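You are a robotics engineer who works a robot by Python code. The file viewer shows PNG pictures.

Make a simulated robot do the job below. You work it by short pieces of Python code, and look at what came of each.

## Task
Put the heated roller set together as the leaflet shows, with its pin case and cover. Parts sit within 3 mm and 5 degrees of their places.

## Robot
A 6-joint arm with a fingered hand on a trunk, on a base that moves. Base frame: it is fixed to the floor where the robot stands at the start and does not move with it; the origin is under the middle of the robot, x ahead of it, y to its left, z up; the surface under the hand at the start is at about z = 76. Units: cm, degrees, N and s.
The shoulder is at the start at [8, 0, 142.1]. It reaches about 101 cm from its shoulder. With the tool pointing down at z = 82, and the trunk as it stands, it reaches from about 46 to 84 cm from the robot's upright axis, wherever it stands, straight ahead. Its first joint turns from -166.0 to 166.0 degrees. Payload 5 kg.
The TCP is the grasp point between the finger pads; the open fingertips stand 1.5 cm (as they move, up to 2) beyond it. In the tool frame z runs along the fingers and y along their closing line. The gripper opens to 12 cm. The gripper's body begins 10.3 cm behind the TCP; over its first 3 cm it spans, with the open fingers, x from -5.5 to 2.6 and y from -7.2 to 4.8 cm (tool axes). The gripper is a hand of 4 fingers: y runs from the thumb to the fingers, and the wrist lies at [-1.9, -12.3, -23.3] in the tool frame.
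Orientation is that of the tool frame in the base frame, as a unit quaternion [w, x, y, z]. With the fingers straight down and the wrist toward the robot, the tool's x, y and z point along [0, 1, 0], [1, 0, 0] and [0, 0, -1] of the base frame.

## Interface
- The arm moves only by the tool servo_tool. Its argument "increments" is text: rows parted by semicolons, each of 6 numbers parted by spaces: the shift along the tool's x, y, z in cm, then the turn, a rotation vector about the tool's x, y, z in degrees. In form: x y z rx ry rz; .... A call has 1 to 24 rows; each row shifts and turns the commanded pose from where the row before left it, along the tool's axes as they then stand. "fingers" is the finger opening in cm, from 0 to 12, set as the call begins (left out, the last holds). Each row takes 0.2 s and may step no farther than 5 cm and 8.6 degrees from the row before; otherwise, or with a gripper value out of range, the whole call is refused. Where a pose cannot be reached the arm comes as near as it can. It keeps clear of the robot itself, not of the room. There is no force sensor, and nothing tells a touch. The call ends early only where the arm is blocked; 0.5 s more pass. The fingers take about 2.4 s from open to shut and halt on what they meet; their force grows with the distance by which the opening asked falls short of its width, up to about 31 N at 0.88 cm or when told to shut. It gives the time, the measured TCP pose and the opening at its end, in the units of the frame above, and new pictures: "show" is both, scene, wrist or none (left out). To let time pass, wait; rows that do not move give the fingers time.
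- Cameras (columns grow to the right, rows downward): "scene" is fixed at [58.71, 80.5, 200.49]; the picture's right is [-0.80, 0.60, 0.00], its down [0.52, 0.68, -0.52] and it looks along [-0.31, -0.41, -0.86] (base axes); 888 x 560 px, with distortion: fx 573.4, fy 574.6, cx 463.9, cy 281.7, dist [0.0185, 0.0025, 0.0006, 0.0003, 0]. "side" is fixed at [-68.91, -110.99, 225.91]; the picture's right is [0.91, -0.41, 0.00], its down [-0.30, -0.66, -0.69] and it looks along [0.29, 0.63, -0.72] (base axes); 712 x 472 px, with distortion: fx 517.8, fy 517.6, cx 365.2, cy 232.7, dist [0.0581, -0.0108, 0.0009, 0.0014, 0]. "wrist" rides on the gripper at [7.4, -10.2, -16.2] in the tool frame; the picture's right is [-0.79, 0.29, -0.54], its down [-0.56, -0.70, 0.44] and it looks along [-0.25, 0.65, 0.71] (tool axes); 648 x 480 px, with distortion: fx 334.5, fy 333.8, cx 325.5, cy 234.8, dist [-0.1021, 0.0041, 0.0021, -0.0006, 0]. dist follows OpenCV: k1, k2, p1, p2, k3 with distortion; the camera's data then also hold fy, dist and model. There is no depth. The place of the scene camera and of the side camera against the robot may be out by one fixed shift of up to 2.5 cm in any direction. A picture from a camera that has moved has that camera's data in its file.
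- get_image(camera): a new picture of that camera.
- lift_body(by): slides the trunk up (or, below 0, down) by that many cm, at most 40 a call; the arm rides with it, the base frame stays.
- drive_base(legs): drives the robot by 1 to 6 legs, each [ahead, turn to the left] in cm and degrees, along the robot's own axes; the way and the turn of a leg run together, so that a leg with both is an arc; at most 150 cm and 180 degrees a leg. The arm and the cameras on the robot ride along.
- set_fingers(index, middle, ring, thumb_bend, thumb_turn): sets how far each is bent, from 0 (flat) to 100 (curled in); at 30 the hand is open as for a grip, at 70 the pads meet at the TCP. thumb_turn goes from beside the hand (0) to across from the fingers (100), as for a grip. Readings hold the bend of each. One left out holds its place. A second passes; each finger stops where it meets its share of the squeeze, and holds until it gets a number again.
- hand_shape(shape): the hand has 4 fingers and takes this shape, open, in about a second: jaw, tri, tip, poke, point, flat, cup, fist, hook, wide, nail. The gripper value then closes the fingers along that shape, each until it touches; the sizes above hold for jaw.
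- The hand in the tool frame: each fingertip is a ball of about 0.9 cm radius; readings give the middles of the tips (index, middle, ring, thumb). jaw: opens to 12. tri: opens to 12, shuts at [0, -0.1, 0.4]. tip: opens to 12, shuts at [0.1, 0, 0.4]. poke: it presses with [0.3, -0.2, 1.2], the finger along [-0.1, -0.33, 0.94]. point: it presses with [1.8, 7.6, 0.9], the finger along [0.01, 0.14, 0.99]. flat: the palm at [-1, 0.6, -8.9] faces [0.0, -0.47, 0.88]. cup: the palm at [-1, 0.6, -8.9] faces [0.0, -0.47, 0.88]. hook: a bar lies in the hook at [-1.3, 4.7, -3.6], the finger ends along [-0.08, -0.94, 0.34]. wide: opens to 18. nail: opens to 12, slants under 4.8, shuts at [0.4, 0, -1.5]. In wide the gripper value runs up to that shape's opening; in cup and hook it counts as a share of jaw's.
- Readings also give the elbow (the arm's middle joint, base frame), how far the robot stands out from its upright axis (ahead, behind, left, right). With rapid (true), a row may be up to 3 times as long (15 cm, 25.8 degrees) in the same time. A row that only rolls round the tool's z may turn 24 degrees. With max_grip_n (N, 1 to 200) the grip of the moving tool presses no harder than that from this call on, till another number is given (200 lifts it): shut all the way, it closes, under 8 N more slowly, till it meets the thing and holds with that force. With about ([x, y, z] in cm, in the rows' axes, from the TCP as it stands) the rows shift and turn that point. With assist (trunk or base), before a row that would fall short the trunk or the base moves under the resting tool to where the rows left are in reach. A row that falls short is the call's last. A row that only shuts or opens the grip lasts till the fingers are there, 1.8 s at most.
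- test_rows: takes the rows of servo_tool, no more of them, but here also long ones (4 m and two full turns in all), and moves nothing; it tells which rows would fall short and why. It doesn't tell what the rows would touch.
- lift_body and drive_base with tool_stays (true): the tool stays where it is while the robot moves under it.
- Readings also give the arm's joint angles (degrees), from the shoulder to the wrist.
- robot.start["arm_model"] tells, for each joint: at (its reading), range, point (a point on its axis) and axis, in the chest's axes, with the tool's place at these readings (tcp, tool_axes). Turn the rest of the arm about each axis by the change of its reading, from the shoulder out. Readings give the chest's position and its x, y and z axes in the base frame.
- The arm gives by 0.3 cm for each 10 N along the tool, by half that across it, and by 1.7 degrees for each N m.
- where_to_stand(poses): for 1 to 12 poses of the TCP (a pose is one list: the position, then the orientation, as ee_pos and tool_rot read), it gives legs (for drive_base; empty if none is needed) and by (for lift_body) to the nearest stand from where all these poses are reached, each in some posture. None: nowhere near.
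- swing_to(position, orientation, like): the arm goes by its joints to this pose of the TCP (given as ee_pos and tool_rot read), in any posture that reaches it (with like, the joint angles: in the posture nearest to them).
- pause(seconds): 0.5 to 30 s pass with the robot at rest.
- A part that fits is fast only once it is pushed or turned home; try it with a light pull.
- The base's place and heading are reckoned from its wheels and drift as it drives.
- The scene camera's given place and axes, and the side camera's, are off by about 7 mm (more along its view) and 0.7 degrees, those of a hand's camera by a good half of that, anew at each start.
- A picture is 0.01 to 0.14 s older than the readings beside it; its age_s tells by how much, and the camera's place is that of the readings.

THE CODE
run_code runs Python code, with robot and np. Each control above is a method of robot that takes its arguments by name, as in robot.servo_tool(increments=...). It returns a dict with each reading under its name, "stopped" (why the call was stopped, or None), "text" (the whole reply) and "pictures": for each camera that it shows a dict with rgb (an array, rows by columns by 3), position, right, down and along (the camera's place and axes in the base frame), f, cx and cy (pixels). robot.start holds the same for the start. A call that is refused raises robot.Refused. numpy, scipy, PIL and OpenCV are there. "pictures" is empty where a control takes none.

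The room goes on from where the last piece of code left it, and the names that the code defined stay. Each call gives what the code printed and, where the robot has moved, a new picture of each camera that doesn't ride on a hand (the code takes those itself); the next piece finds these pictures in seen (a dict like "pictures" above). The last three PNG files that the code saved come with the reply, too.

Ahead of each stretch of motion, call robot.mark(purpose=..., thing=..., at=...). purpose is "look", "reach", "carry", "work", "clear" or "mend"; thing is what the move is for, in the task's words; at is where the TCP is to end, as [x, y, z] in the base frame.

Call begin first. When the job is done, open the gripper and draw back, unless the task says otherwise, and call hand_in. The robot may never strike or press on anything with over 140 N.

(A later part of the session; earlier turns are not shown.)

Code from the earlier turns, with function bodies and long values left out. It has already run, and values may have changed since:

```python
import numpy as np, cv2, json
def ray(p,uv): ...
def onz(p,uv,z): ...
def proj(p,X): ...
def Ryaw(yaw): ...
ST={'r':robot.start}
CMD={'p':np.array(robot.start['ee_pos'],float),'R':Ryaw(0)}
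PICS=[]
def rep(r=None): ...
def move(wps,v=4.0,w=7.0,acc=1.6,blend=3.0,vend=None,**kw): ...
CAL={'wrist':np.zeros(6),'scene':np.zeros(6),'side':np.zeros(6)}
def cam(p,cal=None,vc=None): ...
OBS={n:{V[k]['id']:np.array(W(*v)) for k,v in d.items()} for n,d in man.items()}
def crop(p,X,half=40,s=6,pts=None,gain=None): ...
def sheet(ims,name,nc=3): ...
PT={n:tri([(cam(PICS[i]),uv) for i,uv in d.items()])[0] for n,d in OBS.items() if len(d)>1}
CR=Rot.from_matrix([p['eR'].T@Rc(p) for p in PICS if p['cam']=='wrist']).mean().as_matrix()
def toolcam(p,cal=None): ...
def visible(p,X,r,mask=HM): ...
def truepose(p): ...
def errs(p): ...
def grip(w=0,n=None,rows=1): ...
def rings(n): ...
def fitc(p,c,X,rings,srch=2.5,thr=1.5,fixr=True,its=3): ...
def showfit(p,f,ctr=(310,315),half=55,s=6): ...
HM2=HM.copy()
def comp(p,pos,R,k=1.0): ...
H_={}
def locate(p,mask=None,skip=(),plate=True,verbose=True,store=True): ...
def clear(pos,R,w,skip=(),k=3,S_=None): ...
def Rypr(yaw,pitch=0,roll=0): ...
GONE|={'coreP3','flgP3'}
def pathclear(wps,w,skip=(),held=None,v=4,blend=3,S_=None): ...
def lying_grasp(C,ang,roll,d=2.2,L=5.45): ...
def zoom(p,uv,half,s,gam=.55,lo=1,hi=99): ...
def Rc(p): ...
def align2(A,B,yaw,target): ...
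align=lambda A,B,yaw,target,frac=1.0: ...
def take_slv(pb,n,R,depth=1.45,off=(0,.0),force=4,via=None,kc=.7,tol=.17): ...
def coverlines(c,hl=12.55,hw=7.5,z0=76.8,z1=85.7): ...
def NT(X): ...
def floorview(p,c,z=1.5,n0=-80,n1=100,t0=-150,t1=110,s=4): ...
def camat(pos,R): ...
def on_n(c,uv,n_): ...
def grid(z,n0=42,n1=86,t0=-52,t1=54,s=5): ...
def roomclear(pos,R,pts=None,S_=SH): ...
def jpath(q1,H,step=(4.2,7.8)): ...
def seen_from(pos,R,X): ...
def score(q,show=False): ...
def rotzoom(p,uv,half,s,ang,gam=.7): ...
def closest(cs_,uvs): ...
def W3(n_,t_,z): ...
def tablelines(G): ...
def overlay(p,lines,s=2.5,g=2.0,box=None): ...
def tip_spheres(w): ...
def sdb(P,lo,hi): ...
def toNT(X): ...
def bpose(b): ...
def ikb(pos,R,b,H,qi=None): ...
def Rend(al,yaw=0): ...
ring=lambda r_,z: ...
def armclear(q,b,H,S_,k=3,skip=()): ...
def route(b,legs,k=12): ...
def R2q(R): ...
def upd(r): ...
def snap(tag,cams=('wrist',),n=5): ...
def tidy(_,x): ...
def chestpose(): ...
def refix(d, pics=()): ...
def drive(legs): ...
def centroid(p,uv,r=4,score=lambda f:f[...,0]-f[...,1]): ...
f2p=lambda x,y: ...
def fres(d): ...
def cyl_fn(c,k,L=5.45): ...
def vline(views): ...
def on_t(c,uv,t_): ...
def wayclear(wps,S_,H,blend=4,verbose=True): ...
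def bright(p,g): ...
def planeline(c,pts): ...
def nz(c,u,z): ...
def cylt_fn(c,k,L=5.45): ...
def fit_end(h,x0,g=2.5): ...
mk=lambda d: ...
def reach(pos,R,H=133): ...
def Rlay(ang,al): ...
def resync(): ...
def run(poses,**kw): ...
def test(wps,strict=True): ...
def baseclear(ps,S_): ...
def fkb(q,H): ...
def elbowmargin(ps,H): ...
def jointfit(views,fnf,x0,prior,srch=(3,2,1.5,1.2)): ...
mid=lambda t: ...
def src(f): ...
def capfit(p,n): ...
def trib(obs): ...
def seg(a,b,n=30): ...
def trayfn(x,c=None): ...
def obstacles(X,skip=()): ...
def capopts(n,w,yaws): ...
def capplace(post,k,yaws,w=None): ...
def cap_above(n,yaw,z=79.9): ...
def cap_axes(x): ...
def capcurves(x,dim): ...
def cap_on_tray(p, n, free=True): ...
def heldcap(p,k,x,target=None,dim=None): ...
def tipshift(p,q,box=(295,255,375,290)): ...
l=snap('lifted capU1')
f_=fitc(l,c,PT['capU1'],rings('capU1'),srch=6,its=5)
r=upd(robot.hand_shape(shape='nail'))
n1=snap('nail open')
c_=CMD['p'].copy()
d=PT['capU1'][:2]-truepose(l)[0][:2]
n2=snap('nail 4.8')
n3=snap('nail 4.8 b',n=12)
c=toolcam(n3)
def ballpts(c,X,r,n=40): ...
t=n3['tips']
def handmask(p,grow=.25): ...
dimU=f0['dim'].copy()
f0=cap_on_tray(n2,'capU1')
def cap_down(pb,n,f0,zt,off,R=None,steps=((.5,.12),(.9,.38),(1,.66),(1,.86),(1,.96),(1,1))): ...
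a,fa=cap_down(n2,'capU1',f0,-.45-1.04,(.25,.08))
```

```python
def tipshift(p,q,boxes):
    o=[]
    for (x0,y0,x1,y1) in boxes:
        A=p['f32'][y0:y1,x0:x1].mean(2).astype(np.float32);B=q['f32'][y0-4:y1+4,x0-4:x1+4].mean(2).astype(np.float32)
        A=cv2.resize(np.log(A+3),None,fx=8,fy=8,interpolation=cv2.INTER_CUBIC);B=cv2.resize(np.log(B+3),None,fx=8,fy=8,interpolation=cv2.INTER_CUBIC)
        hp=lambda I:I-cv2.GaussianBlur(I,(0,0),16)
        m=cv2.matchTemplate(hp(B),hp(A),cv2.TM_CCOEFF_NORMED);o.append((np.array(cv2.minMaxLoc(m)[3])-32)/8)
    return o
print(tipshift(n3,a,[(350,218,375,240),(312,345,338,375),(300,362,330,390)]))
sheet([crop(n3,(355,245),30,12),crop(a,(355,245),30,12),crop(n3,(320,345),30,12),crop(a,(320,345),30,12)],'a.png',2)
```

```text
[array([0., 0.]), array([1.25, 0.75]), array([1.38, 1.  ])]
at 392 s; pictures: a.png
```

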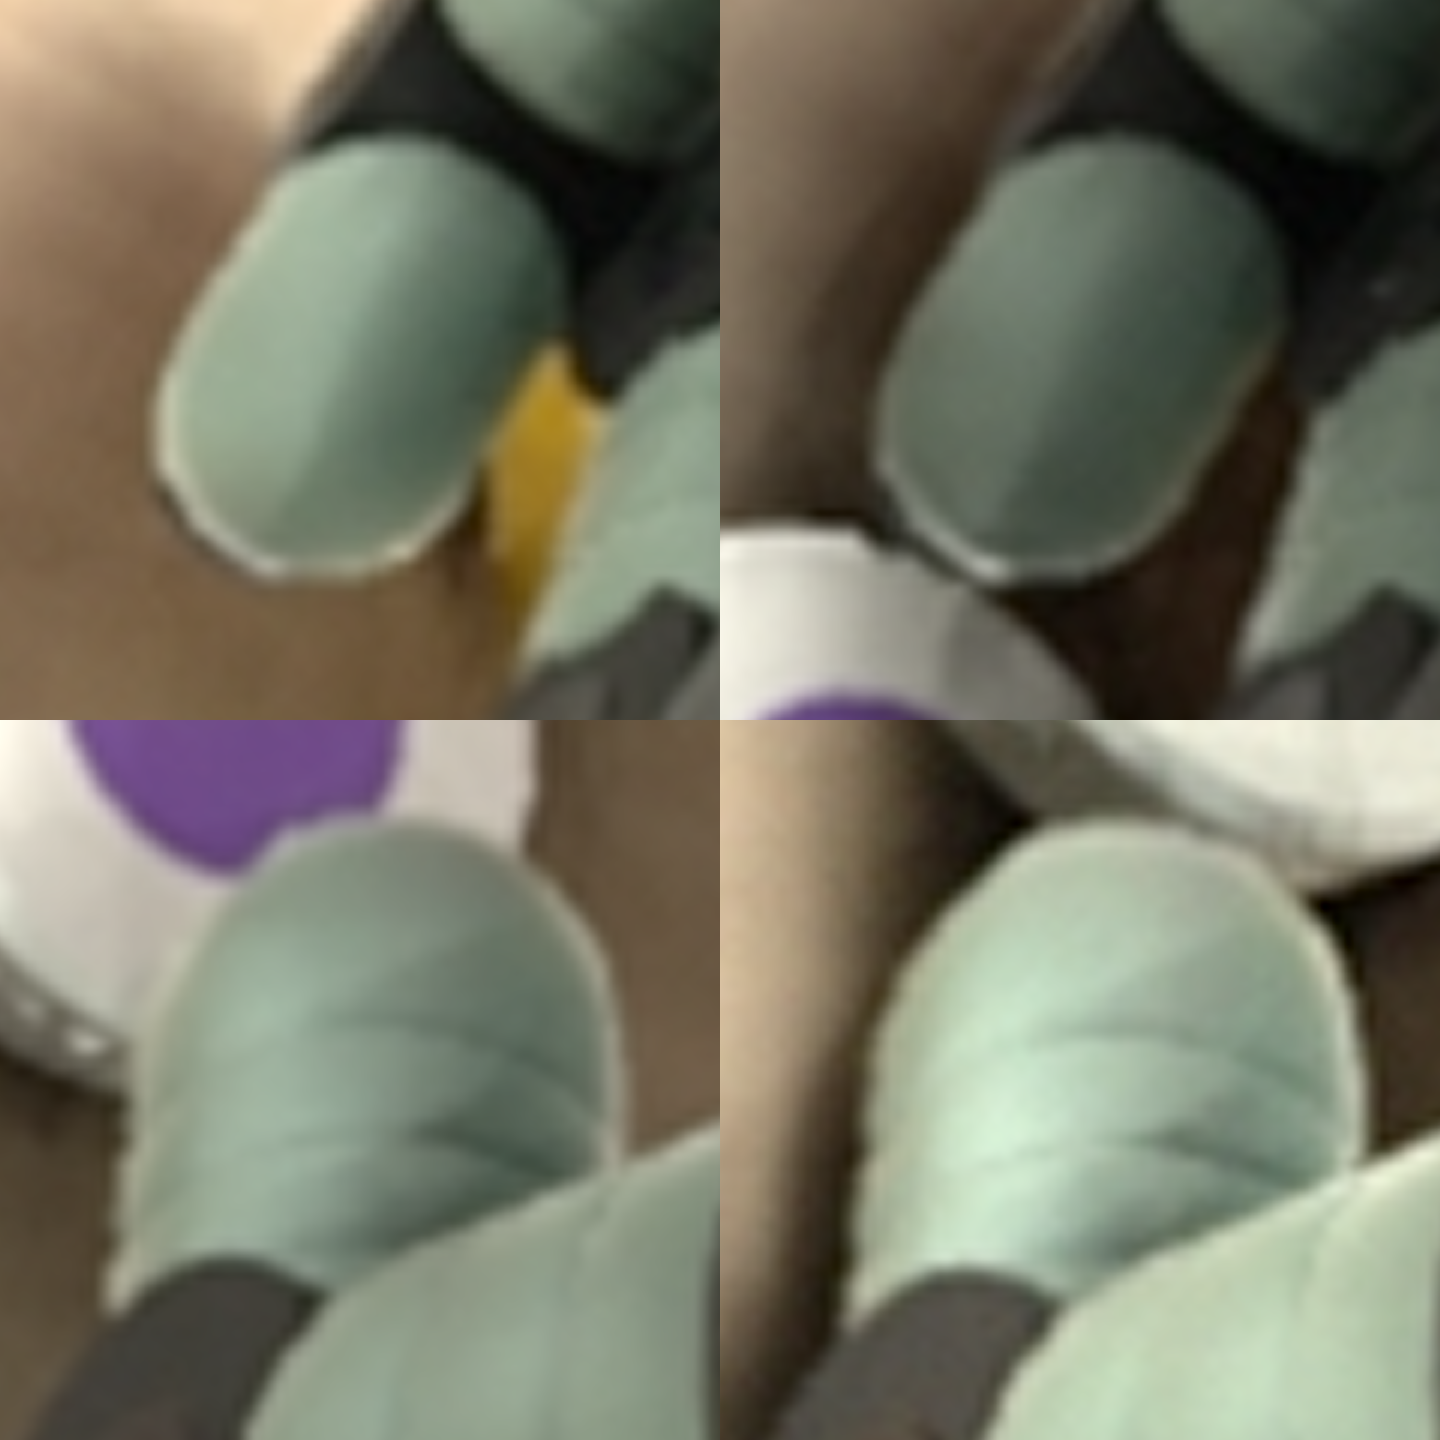

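```python
c_=CMD['p'].copy();run([(c_+[0,0,-.13],CMD['R'])])
a2=snap('at capU1 c');locate(a2,skip=['capU1'],plate=False);print(a2['tips'],tipshift(a,a2,[(350,218,375,240),(312,345,338,375)]))
grip(3.3,5);GONE.add('capU1')
h=snap('held capU1');locate(h,plate=False);fh=heldcap(h,'U',fa['x'],PT['capU1'])
sheet([crop(a2,(335,295),75,6),showfit(h,fh,(335,295),75,6)],'a.png',2)
```

```text
t 392.1 pos [64.21, -10.66, 76.35] err [-0.14 -0.06 -0.42] rot err [ 0.21  0.41 -0.17] w 4.9 H 132.8 stop None q [9.2, 12.0, 0.0, 94.3, -7.3, -70.1, 11.9]
view 199 vc [-0.07  0.1  -0.01 -0.01 -0.01 -0.  ] sd [0.02 0.01 0.03] plate n 0 rms 0.00 capU2[-0.  0.] capT2[0. 0.]
  true-cmd [-0.14  0.05 -0.38] [ 0.12  0.41 -0.08]
[[ 0.24  3.39 -1.42]
 [-1.2  -0.41 -5.38]
 [-3.28 -0.97 -6.5 ]
 [ 0.2  -3.37 -1.56]] [array([0., 0.]), array([0., 0.])]
t 393.4 pos [64.21, -10.66, 76.37] err [-0.14 -0.06 -0.4 ] rot err [ 0.21  0.41 -0.17] w 3.62 H 132.8 stop None q [9.2, 12.0, 0.0, 94.4, -7.3, -70.1, 11.9]
[[0.4, 2.71, -1.5], [-1.05, -0.42, -6.08], [-3.26, -0.83, -7.1], [0.25, -2.93, -1.71]]
view 200 vc [-0.07  0.1  -0.01 -0.01 -0.   -0.02] sd [0.02 0.01 0.03] plate n 0 rms 0.00 capU2[-0. -0.] capT2[0. 0.]
  true-cmd [-0.14  0.05 -0.37] [ 0.12  0.41 -0.1 ]
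cap in tool [ 0.29 -0.1  -1.56] lean [-0.27 -0.08] rms 0.05 [72, 69] world tilt 0.3 bottom [-0.17  0.15 76.93]
at 393 s; pictures: scene, side, a.png
```

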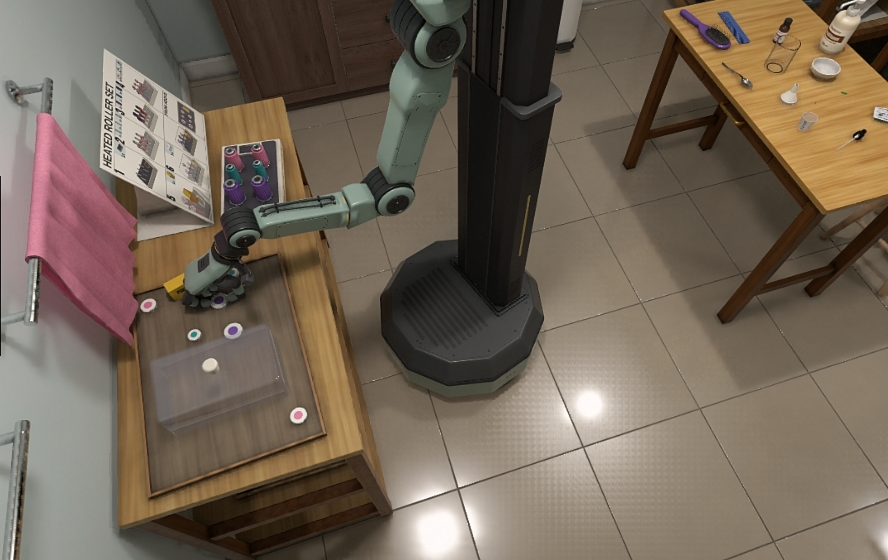

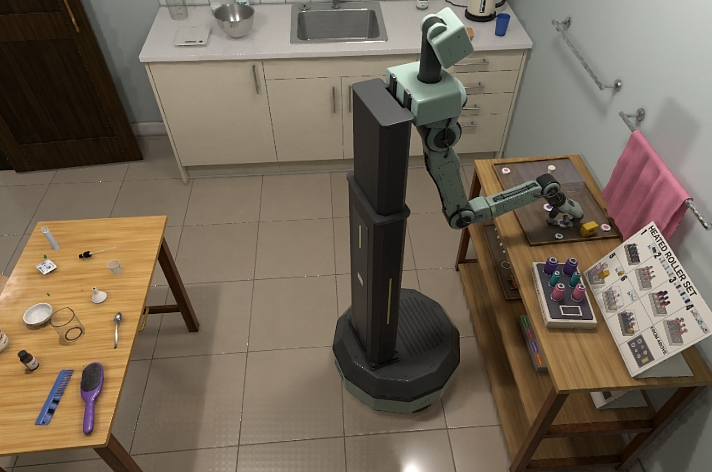

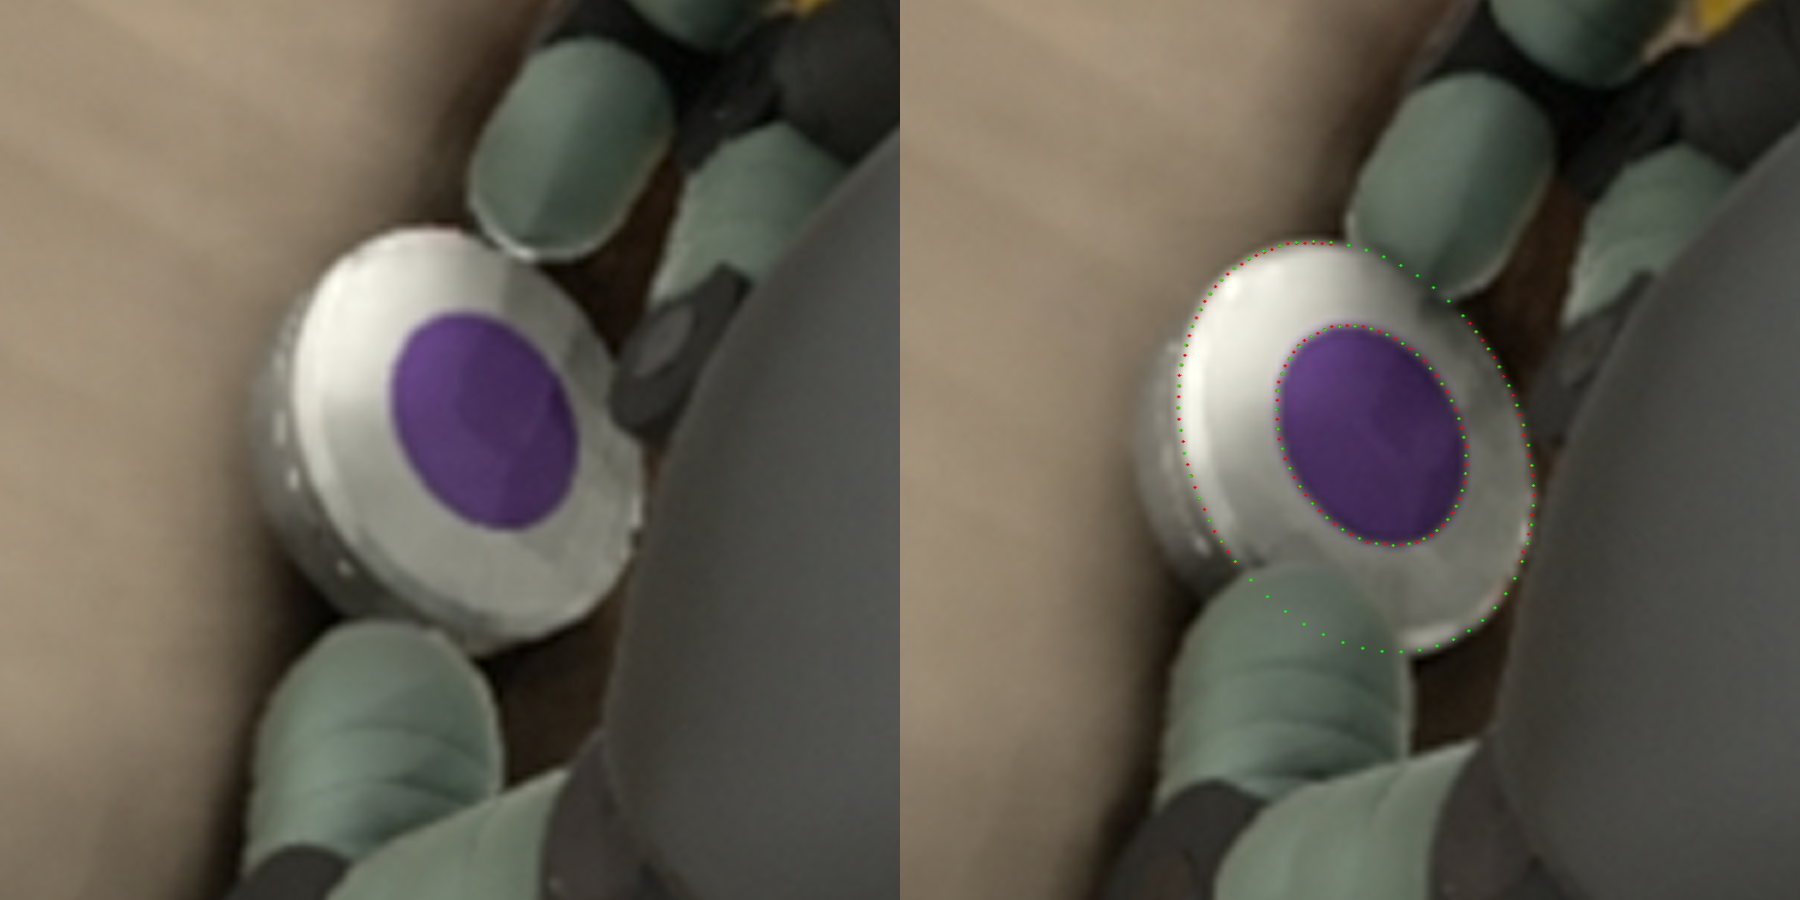

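```python
robot.mark(purpose='carry',thing='purple cap',at=tidy(0,np.r_[PT['postU2'][:2],86.1]))
c_=CMD['p'].copy();run([(c_+[0,0,z],CMD['R']) for z in(.4,1.0,1.4)])
l=snap('lifted capU1');locate(l,plate=False);fl=heldcap(l,'U',fh['x'],PT['capU1']);print(l['tips'])
sheet([showfit(h,fh,(335,295),75,6),showfit(l,fl,(335,295),75,6)],'a.png',2)
```

```text
t 394.4 pos [64.15, -10.59, 77.75] err [-0.2   0.01 -0.42] rot err [ 0.19  0.25 -0.17] w 3.59 H 132.8 stop None q [9.2, 12.4, 0.0, 96.3, -7.2, -72.4, 11.6]
view 201 vc [ 0.07  0.15 -0.04  0.    0.03 -0.03] sd [0.02 0.01 0.03] plate n 0 rms 0.00 capU2[-0. -0.] capT2[-0.  0.]
  true-cmd [-0.14  0.03 -0.33] [ 0.08  0.4  -0.13]
cap in tool [ 0.29 -0.08 -1.54] lean [-0.81  0.08] rms 0.06 [71, 66] world tilt 0.6 bottom [-0.16  0.11 78.34]
[[ 0.22  2.62 -1.44]
 [-1.12 -0.37 -6.72]
 [-3.3  -0.61 -7.62]
 [ 0.25 -2.8  -1.76]]
at 394 s; pictures: scene, side, a.png
```

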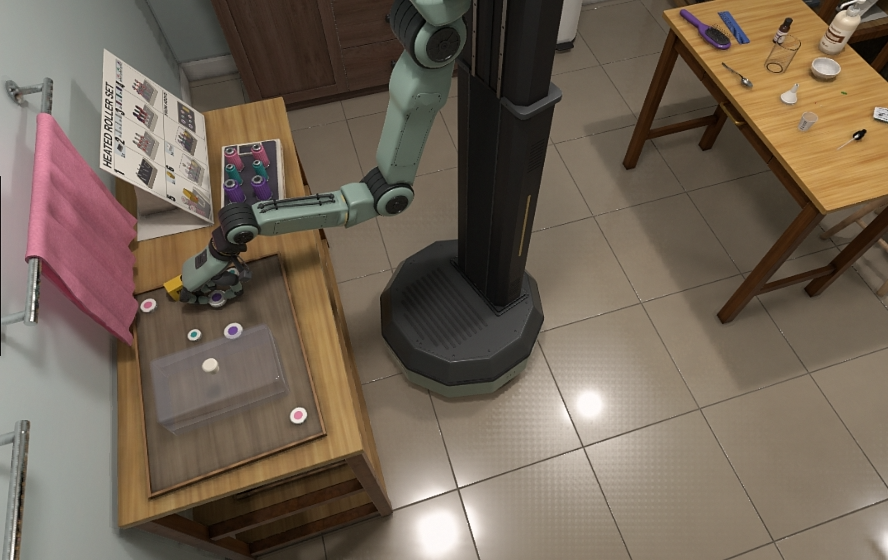

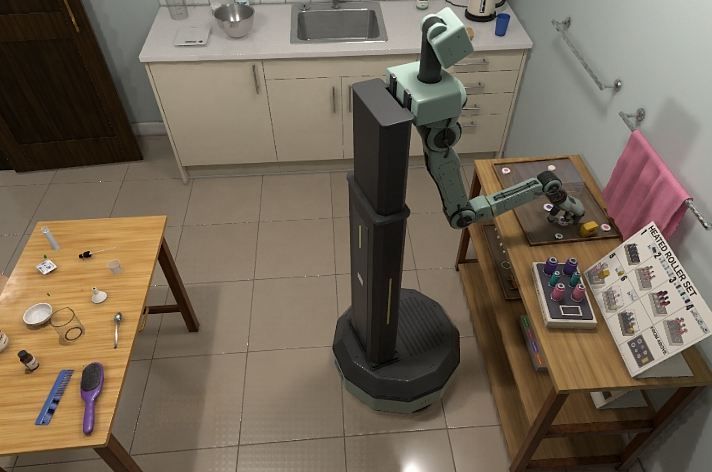

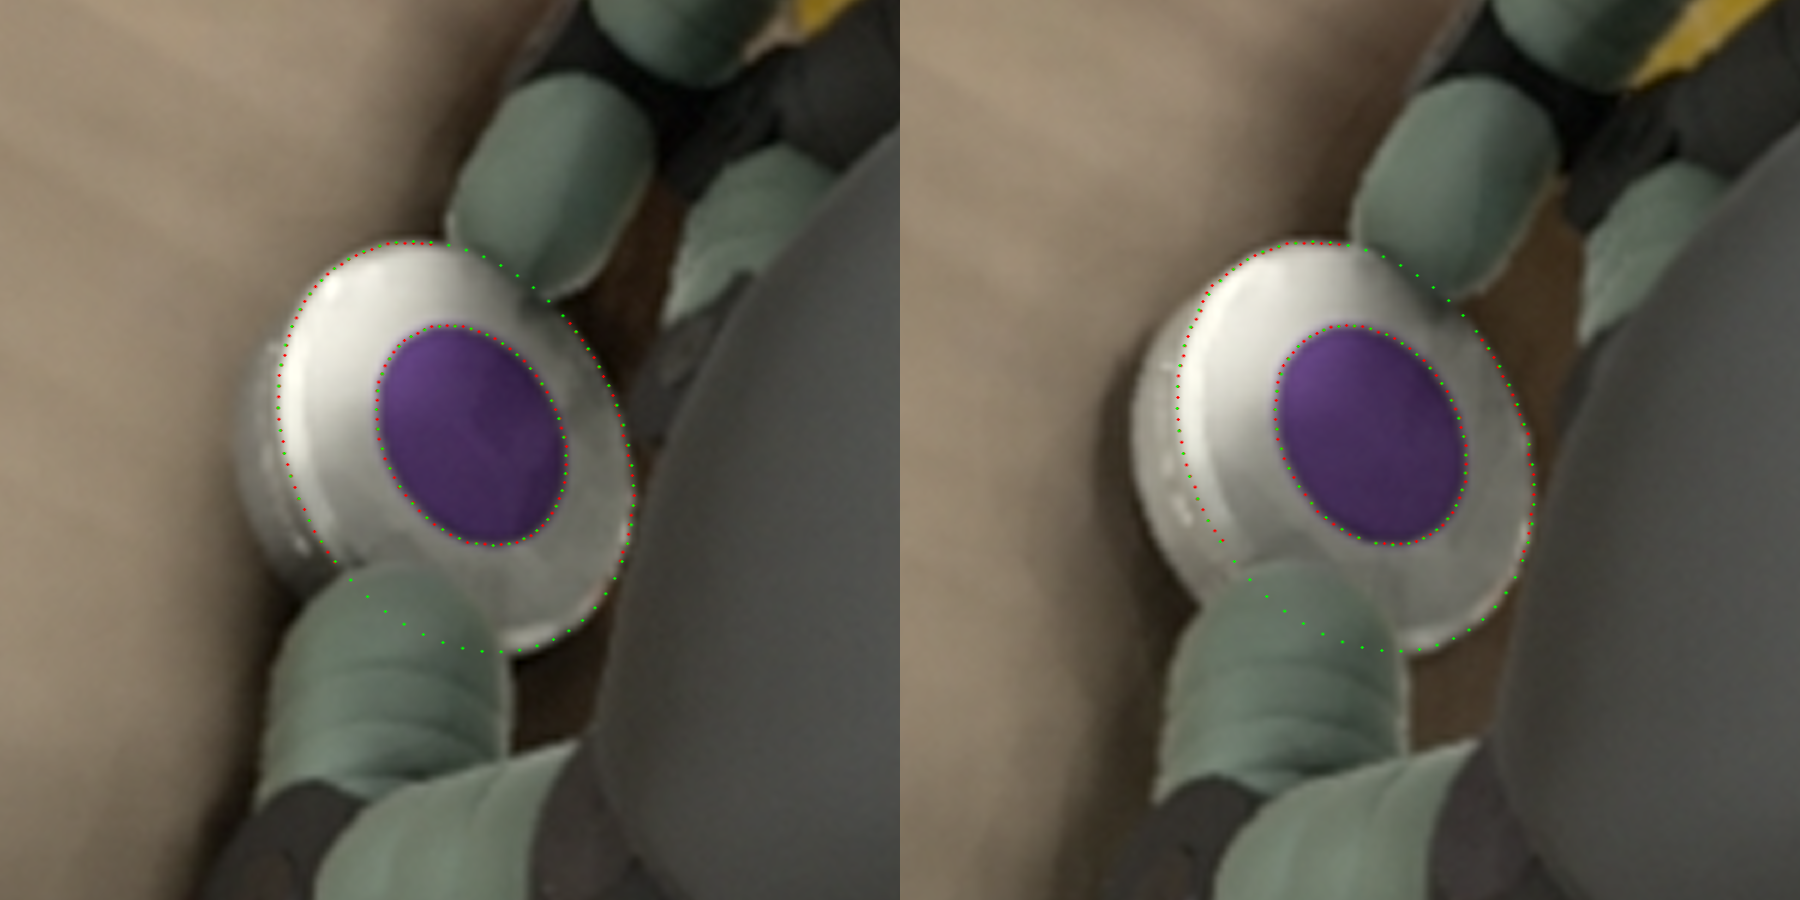

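```python
upd(robot.pause(seconds=1.5))
l2=snap('hold capU1');locate(l2,plate=False,verbose=False);fl2=heldcap(l2,'U',fl['x'],PT['capU1']);print(l2['tips'],l2['gw'])
c=toolcam(n2)
def onx(c,uv,x):
    d=ray(c,np.array(uv,float))[0];return c['position']+d*(x-c['position'][0])/d[0]
print('thumb IP',onx(c,(301.7,385),1.25),'index DIP',onx(c,(190+(1402-900)/3,140+248/3),1.1),'index PIP',onx(c,(190+(1468-900)/3,140+155/3),1.4),'thumb MP',onx(c,(190+(1405-900)/3,140+680/3),1.3))
def nail_spheres(w):
    s=w/2+.95;o=[]
    def chain(pts,n=4):
        for a,b in zip(pts[:-1],pts[1:]):
            for t in np.linspace(0,1,n): o.append(np.array(a)*(1-t)+np.array(b)*t)
    chain([(.3,s,-1.45,.9),(.35,s+1.9,-2.4,1.05),(.6,s+2.0,-5.6,1.25),(1.0,3.2,-9.4,1.6)])
    chain([(.22,-s,-1.6,1.0),(.2,-s-2.5,-2.5,1.15),(.1,-s-2.6,-6.2,1.4),(0,-4,-9,1.9),(0,-3.8,-11.5,1.9)])
    for x in(-3.3,-1.2): chain([(x,-.5,-6,.9),(x,.2,-4.2,1),(x,3.3,-4.1,1.1),(x-.3,3,-9.4,1.6)],3)
    for x0,x1 in((.7,-.6),(-1.5,-1.9),(-3.8,-3.1)): chain([(x0,2.2,-10.8,2.1),(x1,-7,-17.5,2.9)],6)
    chain([(-1.9,-9.5,-19.6,3.4),(-1.9,-13,-24.2,4),(-1.9,-16.5,-28.9,5.5)],3)
    chain([(7.4,-11.1,-17.4,2.2),(4.5,-11,-19,1)],2)
    return np.array(o)
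S_=nail_spheres(4.8)
sheet([crop(n2,(360,290),150,4,[np.vstack([ballpts(c,s[:3],s[3],24) for s in S_[[0,3,7,12,15,19,28,30,31,33,37,39,40,42]]])]),showfit(l2,fl2,(335,295),75,8)],'a.png',2)
```

```text
cap in tool [ 0.26 -0.09 -1.55] lean [-1.31  0.29] rms 0.06 [72, 68] world tilt 0.9 bottom [-0.19  0.08 78.31]
[[ 0.22  2.62 -1.44]
 [-1.12 -0.37 -6.72]
 [-3.3  -0.61 -7.62]
 [ 0.21 -2.8  -1.6 ]] 3.56
thumb IP [ 1.25 -6.26 -2.85] index DIP [ 1.1   4.47 -2.67] index PIP [ 1.4  5.5 -4.9] thumb MP [ 1.3  -6.08 -6.89]
at 396 s; pictures: scene, side
```

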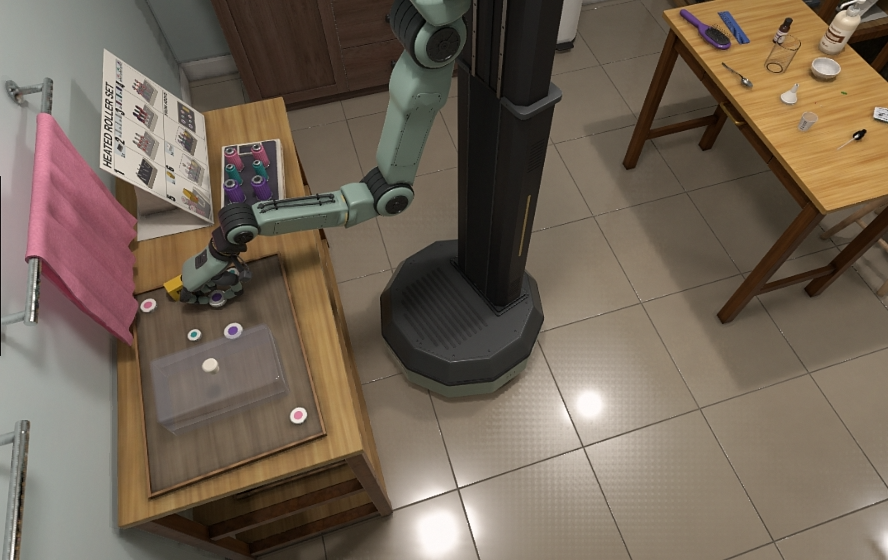

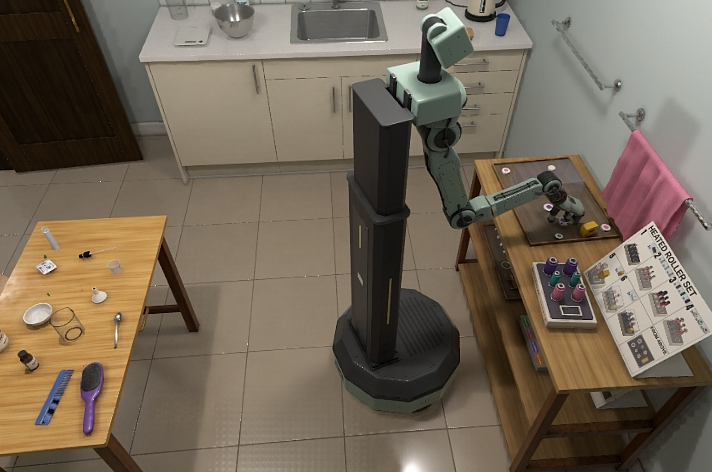

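```python
def nail_spheres(w):
    s=w/2+.95;o=[]
    def chain(pts,n=4):
        for a,b in zip(pts[:-1],pts[1:]):
            for t in np.linspace(0,1,n): o.append(np.array(a)*(1-t)+np.array(b)*t)
    chain([(.3,s,-1.45,.9),(.35,s+1.4,-2.6,1.05),(.6,s+2.2,-5.0,1.25),(1.0,3.2,-9.4,1.6)])
    chain([(.22,-s,-1.6,1.0),(.2,-s-2.8,-2.8,1.2),(.1,-s-2.7,-6.8,1.4),(0,-4,-9,1.9),(0,-3.8,-11.5,1.9)])
    for x in(-3.3,-1.2): chain([(x,-.5,-6,.9),(x,.2,-4.2,1),(x,3.3,-4.1,1.1),(x-.3,3,-9.4,1.6)],3)
    for x0,x1 in((.7,-.6),(-1.5,-1.9),(-3.8,-3.1)): chain([(x0,2.2,-10.8,2.1),(x1,-7,-17.5,2.9)],6)
    chain([(-1.9,-9.5,-19.6,3.4),(-1.9,-13,-24.2,4),(-1.9,-16.5,-28.9,5.5)],3)
    chain([(7.4,-11.1,-17.4,2.2),(4.5,-11,-19,1)],2)
    return np.array(o)
WN={'U':4.8,'P':4.2,'T':3.6}
def capplace(post,k,yaws,pi=0,ro=0):
    for yaw in yaws:
        R=Rypr(yaw,pi,ro);pos=np.r_[PT[post][:2],87.5]-R@[.25,-.05,-1.55];print('  ',post,yaw,clear(pos,R,0,[post],2,nail_spheres(WN[k])),reach(pos,R,132.8),reach(pos+[0,0,3],R,132.8))
capplace('postU2','U',range(-70,1,10))
def cap_pose(f,yaw,tgt,zb):
    return align(f['A'],f['B'],yaw,np.r_[tgt[:2],zb])
def capchk(k,post,x,tag='pre'):
    p=snap(tag+' cap '+post);locate(p);return p,heldcap(p,k,x,PT[post])
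yaw=-52;pos,R=cap_pose(fl2,yaw,PT['postU2'],87.95);pos=pos+[.12,-.05,0]
wps=[(CMD['p']+[0,0,4.5],CMD['R']),(np.r_[54,-23.5,88.6],-40),(pos+[0,0,1.3],R),(pos,R)]
pathclear(wps,0,[],held=np.array([[.25,0,-1,1.]]),S_=nail_spheres(3.7));test(wps)
move(wps,v=3.4,acc=1.2,blend=3.5)
p,f=capchk('U','postU2',fl2['x'])
sheet([showfit(p,f,(335,295),75,6),crop(p,(300,320),150,3)],'b.png',2)
```

```text
postU2 -70 [(1.85, 'postT2'), (2.12, 'postU1')] el114 w-92 el117 w-97
   postU2 -60 [(1.51, 'postU1'), (1.88, 'postT2')] el115 w-89 el118 w-94
   postU2 -50 [(0.9, 'postU1'), (2.07, 'postT2')] el116 w-88 el119 w-93
   postU2 -40 [(0.37, 'postU1'), (2.22, 'postT2')] el115 w-87 el118 w-92
   postU2 -30 [(0.16, 'postU1'), (2.37, 'postT2')] el114 w-88 el117 w-93
   postU2 -20 [(0.19, 'postU1'), (2.43, 'postT2')] el112 w-90 el115 w-94
   postU2 -10 [(0.48, 'postU1'), (2.51, 'postT1')] el110 w-92 el112 w-97
   postU2 0 [(1.08, 'postU1'), (1.85, 'postT1')] el106 w-96 el109 w-100
[((0.34, 0.96), 'postU2'), ((1.77, 0.0), 'box'), ((2.33, 0.96), 'postU1'), ((3.38, 0.96), 'postT2'), ((5.4, 0.0), 'capT1')]
t 398.9 pos [47.04, -33.7, 86.99] err [-0.07 -0.15 -0.45] rot err [0.06 0.51 0.02] w 3.54 H 132.8 stop None q [38.6, 9.5, 0.0, 116.9, -6.7, -90.5, 10.7]
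view 203 vc [-0.04  0.09 -0.03  0.01  0.01 -0.03] sd [0.02 0.02 0.03] plate n 71 rms 0.09 
  true-cmd [-0.09  0.07 -0.45] [-0.01  0.46  0.03]
cap in tool [ 0.27 -0.11 -1.55] lean [-1.69 -0.17] rms 0.06 [72, 59] world tilt 1.0 bottom [ 0.02  0.05 87.51]
at 399 s; pictures: scene, side, b.png
```

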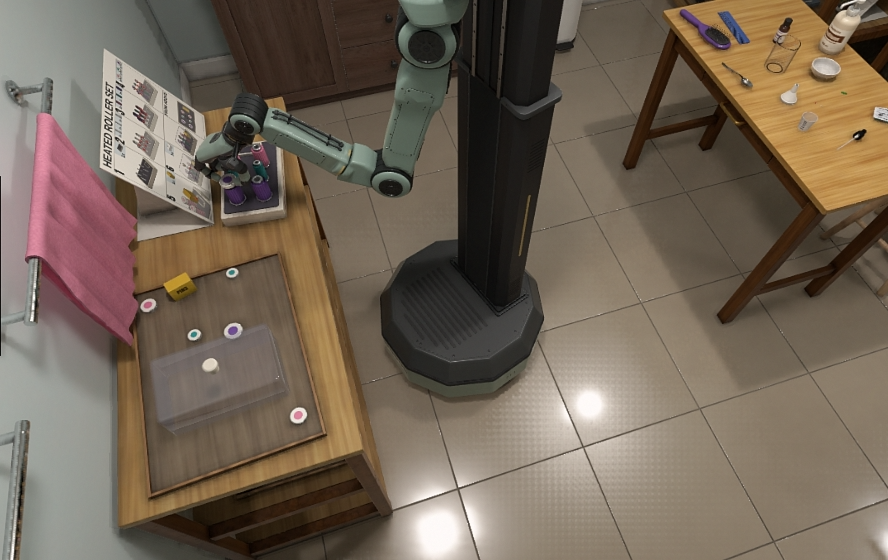

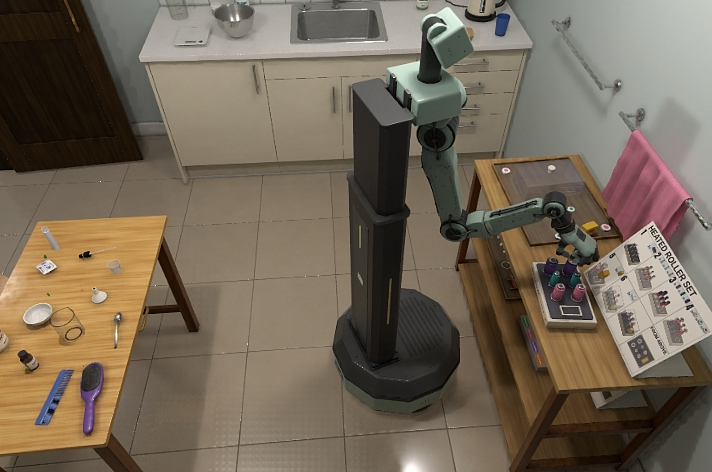

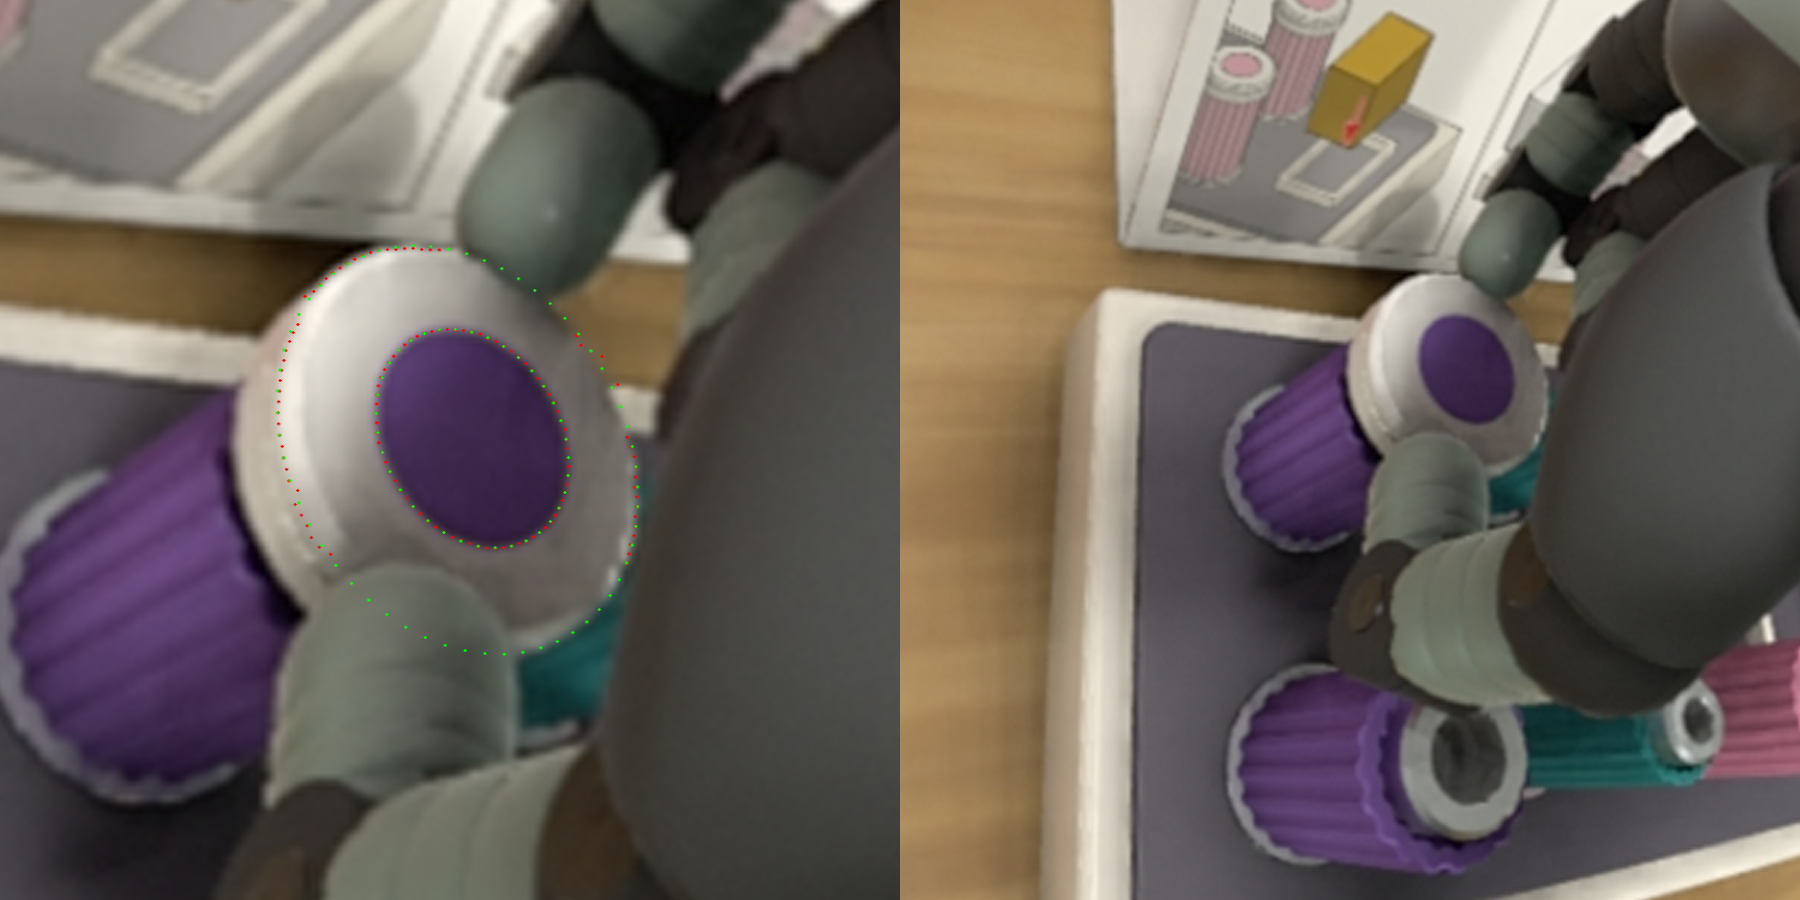

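```python
CT={'U':1.28,'P':1.04,'T':.78}
def coretop(ids,k,show=False):
    out=[];ims=[]
    for i in ids:
        p_=PICS[i]
        if p_['cam']!='wrist': continue
        X=np.r_[PT['post'+k][:2],87.05];c=cam(p_)
        m=handmask(p_,.4)|(HM2 if 'cap' in p_['tag'] else 0*HM2)
        if not visible(p_,X,CT[k[0]],HM2|handmask(p_)): continue
        f_=fitc(p_,c,X,[(CT[k[0]],-1,'min',None)],srch=2.5,fixr=False)
        if f_: out.append(np.r_[i,f_['X'][:2]-X[:2],f_['r'],f_['rms'],f_['n'],(c['position']-X)[:2]/(c['position']-X)[2]]);ims.append(crop(p_,X,30,6,[f_['E'],f_['M']]))
    return np.array(out),ims
IDS=[137,139,140,146,147,148,149,152,185,186,187,188,189,203];allims=[]
for i in(140,152,189): locate(PICS[i],verbose=False)
for k in('U1','U2','T1','T2','P1','P2'):
    o,ims=coretop([i for i in IDS],k);print(k);print(o);allims+=ims[-3:]
sheet(allims,'a.png',6)
```

```text
Traceback (most recent call last):
  File "code191", line 16, in <module>
    o,ims=coretop([i for i in IDS],k);print(k);print(o);allims+=ims[-3:]
          ~~~~~~~^^^^^^^^^^^^^^^^^^^^
  File "code191", line 8, in coretop
    m=handmask(p_,.4)|(HM2 if 'cap' in p_['tag'] else 0*HM2)
      ~~~~~~~~^^^^^^^
  File "code185", line 3, in handmask
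    c=toolcam(p);t=p['tips'];m=np.zeros((480,648),np.uint8)
  File "code11", line 7, in toolcam
    q=dict(p);q['position']=CT+CR@cal[:3];R=CR@Rot.from_rotvec(np.radians(cal[3:])).as_matrix();q['right'],q['down'],q['along']=R.T;return q
                            ~~^~~~~~~~~~~
TypeError: unsupported operand type(s) for +: 'dict' and 'float'
at 399 s; pictures: none, as the robot has not moved
```

```python
CTOP=dict(CT);CT=c['position']-CR@CAL['wrist'][:3];print(CT)
print(errs(p));heldcap(p,'U',f['x'],PT['postU2'])
def coretop(ids,k):
    out=[];ims=[]
    for i in ids:
        p_=PICS[i]
        if p_['cam']!='wrist': continue
        X=np.r_[PT['post'+k][:2],87.05];c=cam(p_)
        if not visible(p_,X,CTOP[k[0]],(HM2>0)|(handmask(p_)>0)): continue
        f_=fitc(p_,c,X,[(CTOP[k[0]],-1,'min',None)],srch=2.5,fixr=False)
        if f_: out.append(np.r_[i,f_['X'][:2]-X[:2],f_['r'],f_['rms'],f_['n'],(c['position']-X)[:2]/(c['position']-X)[2]]);ims.append(crop(p_,X,30,5,[f_['E'],f_['M']]))
    return np.array(out),ims
allims=[]
for k in('U1','U2','T1','T2','P1','P2'):
    o,ims=coretop([i for i in IDS],k);print(k);print(o);allims+=ims[-3:]
sheet(allims,'c.png',6)
```

```text
[  7.42 -10.18 -16.23]
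(array([-0.09,  0.07, -0.45]), array([-0.01,  0.46,  0.03]))
cap in tool [ 0.27 -0.11 -1.55] lean [-1.69 -0.17] rms 0.06 [72, 59] world tilt 1.0 bottom [ 0.02  0.05 87.51]
U1
[[137.    -0.03  -0.     1.36   0.18  45.     0.31   0.53]
 [146.    -0.05   0.02   1.33   0.25  45.    -0.3    0.37]
 [147.    -0.04   0.02   1.33   0.19  48.    -0.34   0.39]
 [148.    -0.05   0.01   1.34   0.25  46.    -0.38   0.42]
 [149.    -0.03   0.01   1.35   0.14  45.    -0.51   0.55]
 [152.    -0.02  -0.01   1.35   0.19  46.    -0.51   0.55]
 [185.    -0.03   0.02   1.25   0.09  48.    -0.15   0.12]
 [186.    -0.03  -0.01   1.25   0.08  48.    -0.15   0.13]
 [187.    -0.03  -0.     1.24   0.1   48.    -0.16   0.15]
 [188.    -0.03   0.01   1.24   0.1   46.    -0.22   0.19]
 [189.    -0.03   0.01   1.24   0.09  48.    -0.22   0.19]]
U2
[[146.    -0.02   0.01   1.34   0.12  45.    -0.58   0.51]
 [147.    -0.02   0.     1.34   0.18  48.    -0.63   0.53]
 [148.    -0.02   0.     1.34   0.16  42.    -0.7    0.58]
 [149.    -0.02   0.01   1.36   0.14  39.    -0.94   0.76]
 [152.    -0.01   0.     1.36   0.18  41.    -0.94   0.76]
 [185.     0.02  -0.01   1.25   0.13  46.    -0.42   0.25]
 [186.     0.02  -0.04   1.25   0.1   45.    -0.44   0.27]
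 [187.    -0.08  -0.     1.32   0.22  34.    -0.47   0.29]
 [188.     0.01  -0.02   1.25   0.12  45.    -0.62   0.39]
 [189.     0.01  -0.01   1.24   0.09  44.    -0.62   0.39]]
T1
[[139.     0.07  -0.01   0.86   0.1   45.     0.62   1.13]
 [140.     0.06  -0.01   0.86   0.1   43.     0.62   1.13]
 [185.    -0.02   0.02   0.84   0.22  48.    -0.03   0.35]
 [186.    -0.02  -0.     0.83   0.15  48.    -0.04   0.37]
 [187.    -0.01  -0.     0.84   0.16  48.    -0.04   0.41]
 [203.    -0.01  -0.06   0.86   0.14  39.     0.47   0.89]]
T2
[[185.    -0.01   0.01   0.84   0.24  46.    -0.31   0.48]
 [186.    -0.01  -0.01   0.84   0.15  47.    -0.32   0.51]
 [187.     0.     0.01   0.84   0.25  48.    -0.35   0.56]
 [188.    -0.02   0.02   0.85   0.13  42.    -0.46   0.73]
 [189.    -0.02   0.03   0.85   0.07  43.    -0.46   0.73]]
P1
[[139.     0.12   0.09   1.04   0.17  41.     0.79   1.48]
 [140.     0.11   0.09   1.05   0.25  42.     0.79   1.48]
 [203.    -0.03   0.05   1.11   0.16  42.     0.62   1.2 ]]
P2
[[185.     0.01   0.03   1.12   0.16  34.    -0.2    0.71]
 [186.     0.09   0.04   1.08   0.37  40.    -0.21   0.74]
 [187.     0.04   0.06   1.1    0.18  37.    -0.22   0.81]
 [188.     0.1    0.08   1.07   0.55  41.    -0.3    1.06]
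 [189.     0.02   0.12   1.1    0.21  38.    -0.3    1.06]]
at 399 s; pictures: c.png
```

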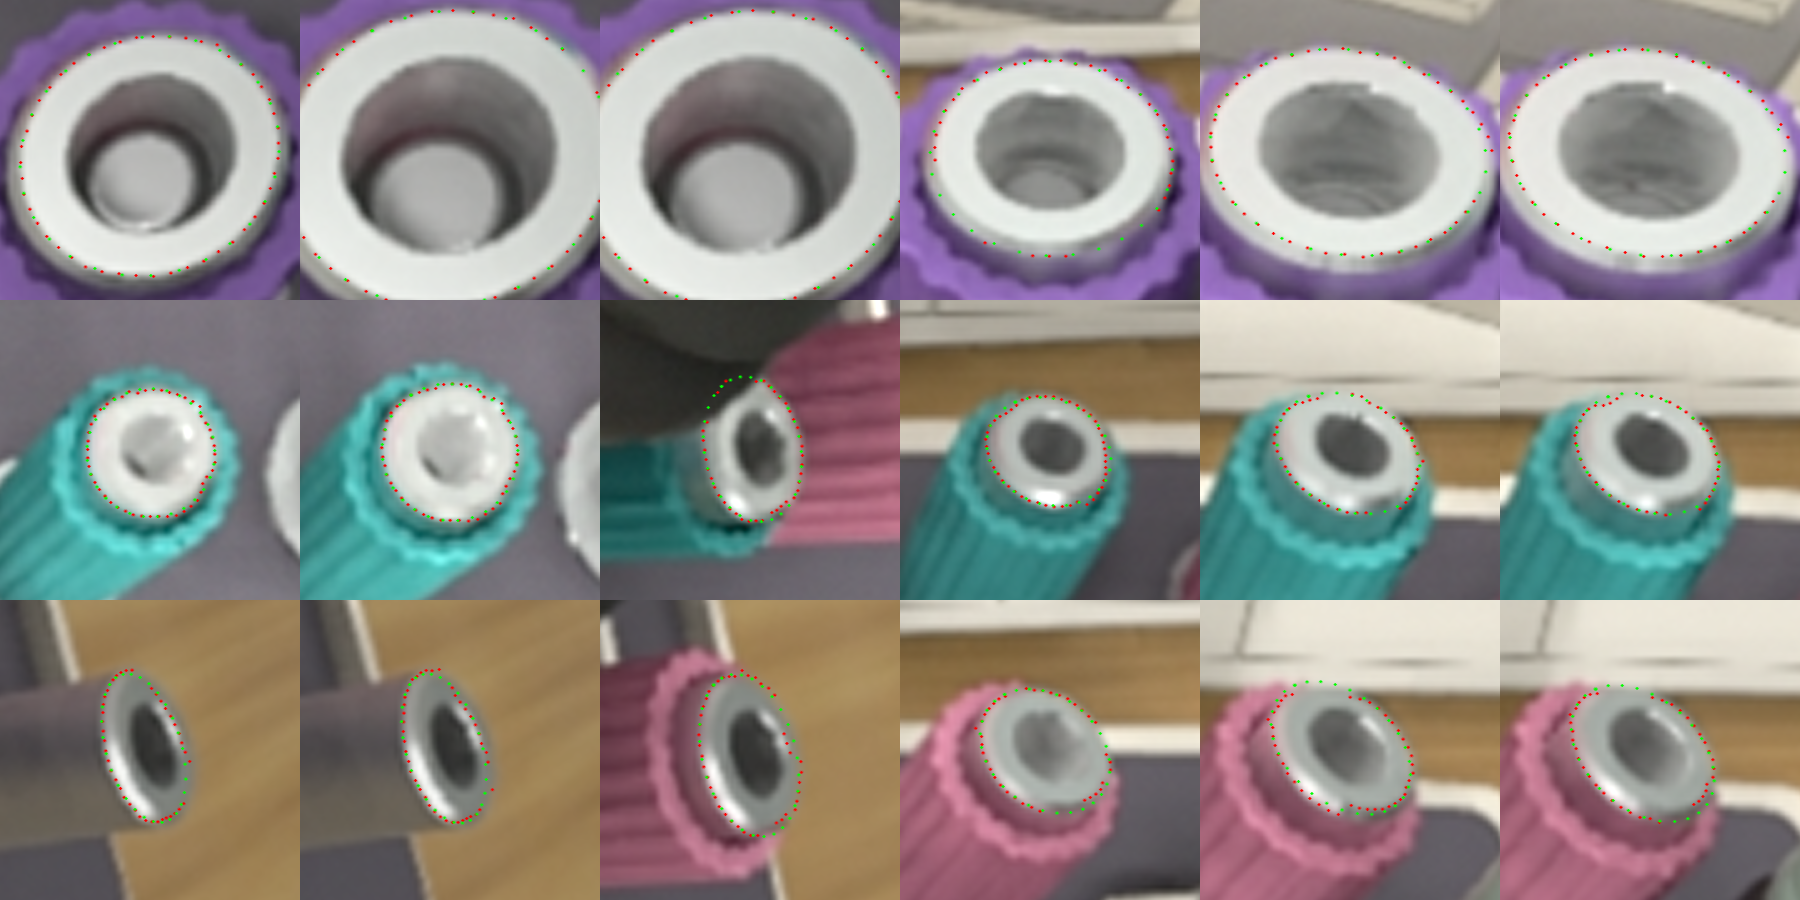

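```python
def cap_seat(p,f,k,post,z=86.45):
    e=PT[post][:2]-f['wB'][:2];c_=CMD['p'].copy();Rr=CMD['R'];d=f['wB'][2]-z
    run([(c_+np.r_[e*a_,-d*b_],Rr) for a_,b_ in((1,.12),(1,.35),(1,.6),(1,.85),(1,1))])
    p2,f2=capchk(k,post,f['x'],'seat')
    sheet([showfit(p,f,(335,295),75,6),showfit(p2,f2,(335,295),75,6)],'a.png',2);return p2,f2
p2,f2=cap_seat(p,f,'U','postU2');print(p2['tips'])
```

```text
t 400.2 pos [46.96, -33.54, 86.36] err [-0.12  0.05 -0.02] rot err [-0.01  0.36  0.02] w 3.56 H 132.8 stop None q [38.7, 8.8, 0.0, 116.4, -6.7, -89.1, 10.8]
view 204 vc [ 0.07  0.05 -0.03  0.04 -0.03 -0.  ] sd [0.02 0.02 0.03] plate n 71 rms 0.08 
  true-cmd [-0.2   0.11 -0.17] [-0.03  0.34 -0.02]
cap in tool [ 0.3  -0.1  -1.49] lean [-0.58  1.31] rms 0.05 [72, 58] world tilt 0.9 bottom [-0.04  0.04 86.66]
[[ 0.22  2.62 -1.44]
 [-1.12 -0.37 -6.72]
 [-3.3  -0.61 -7.62]
 [ 0.33 -2.83 -1.64]]
at 400 s; pictures: scene, side, a.png
```

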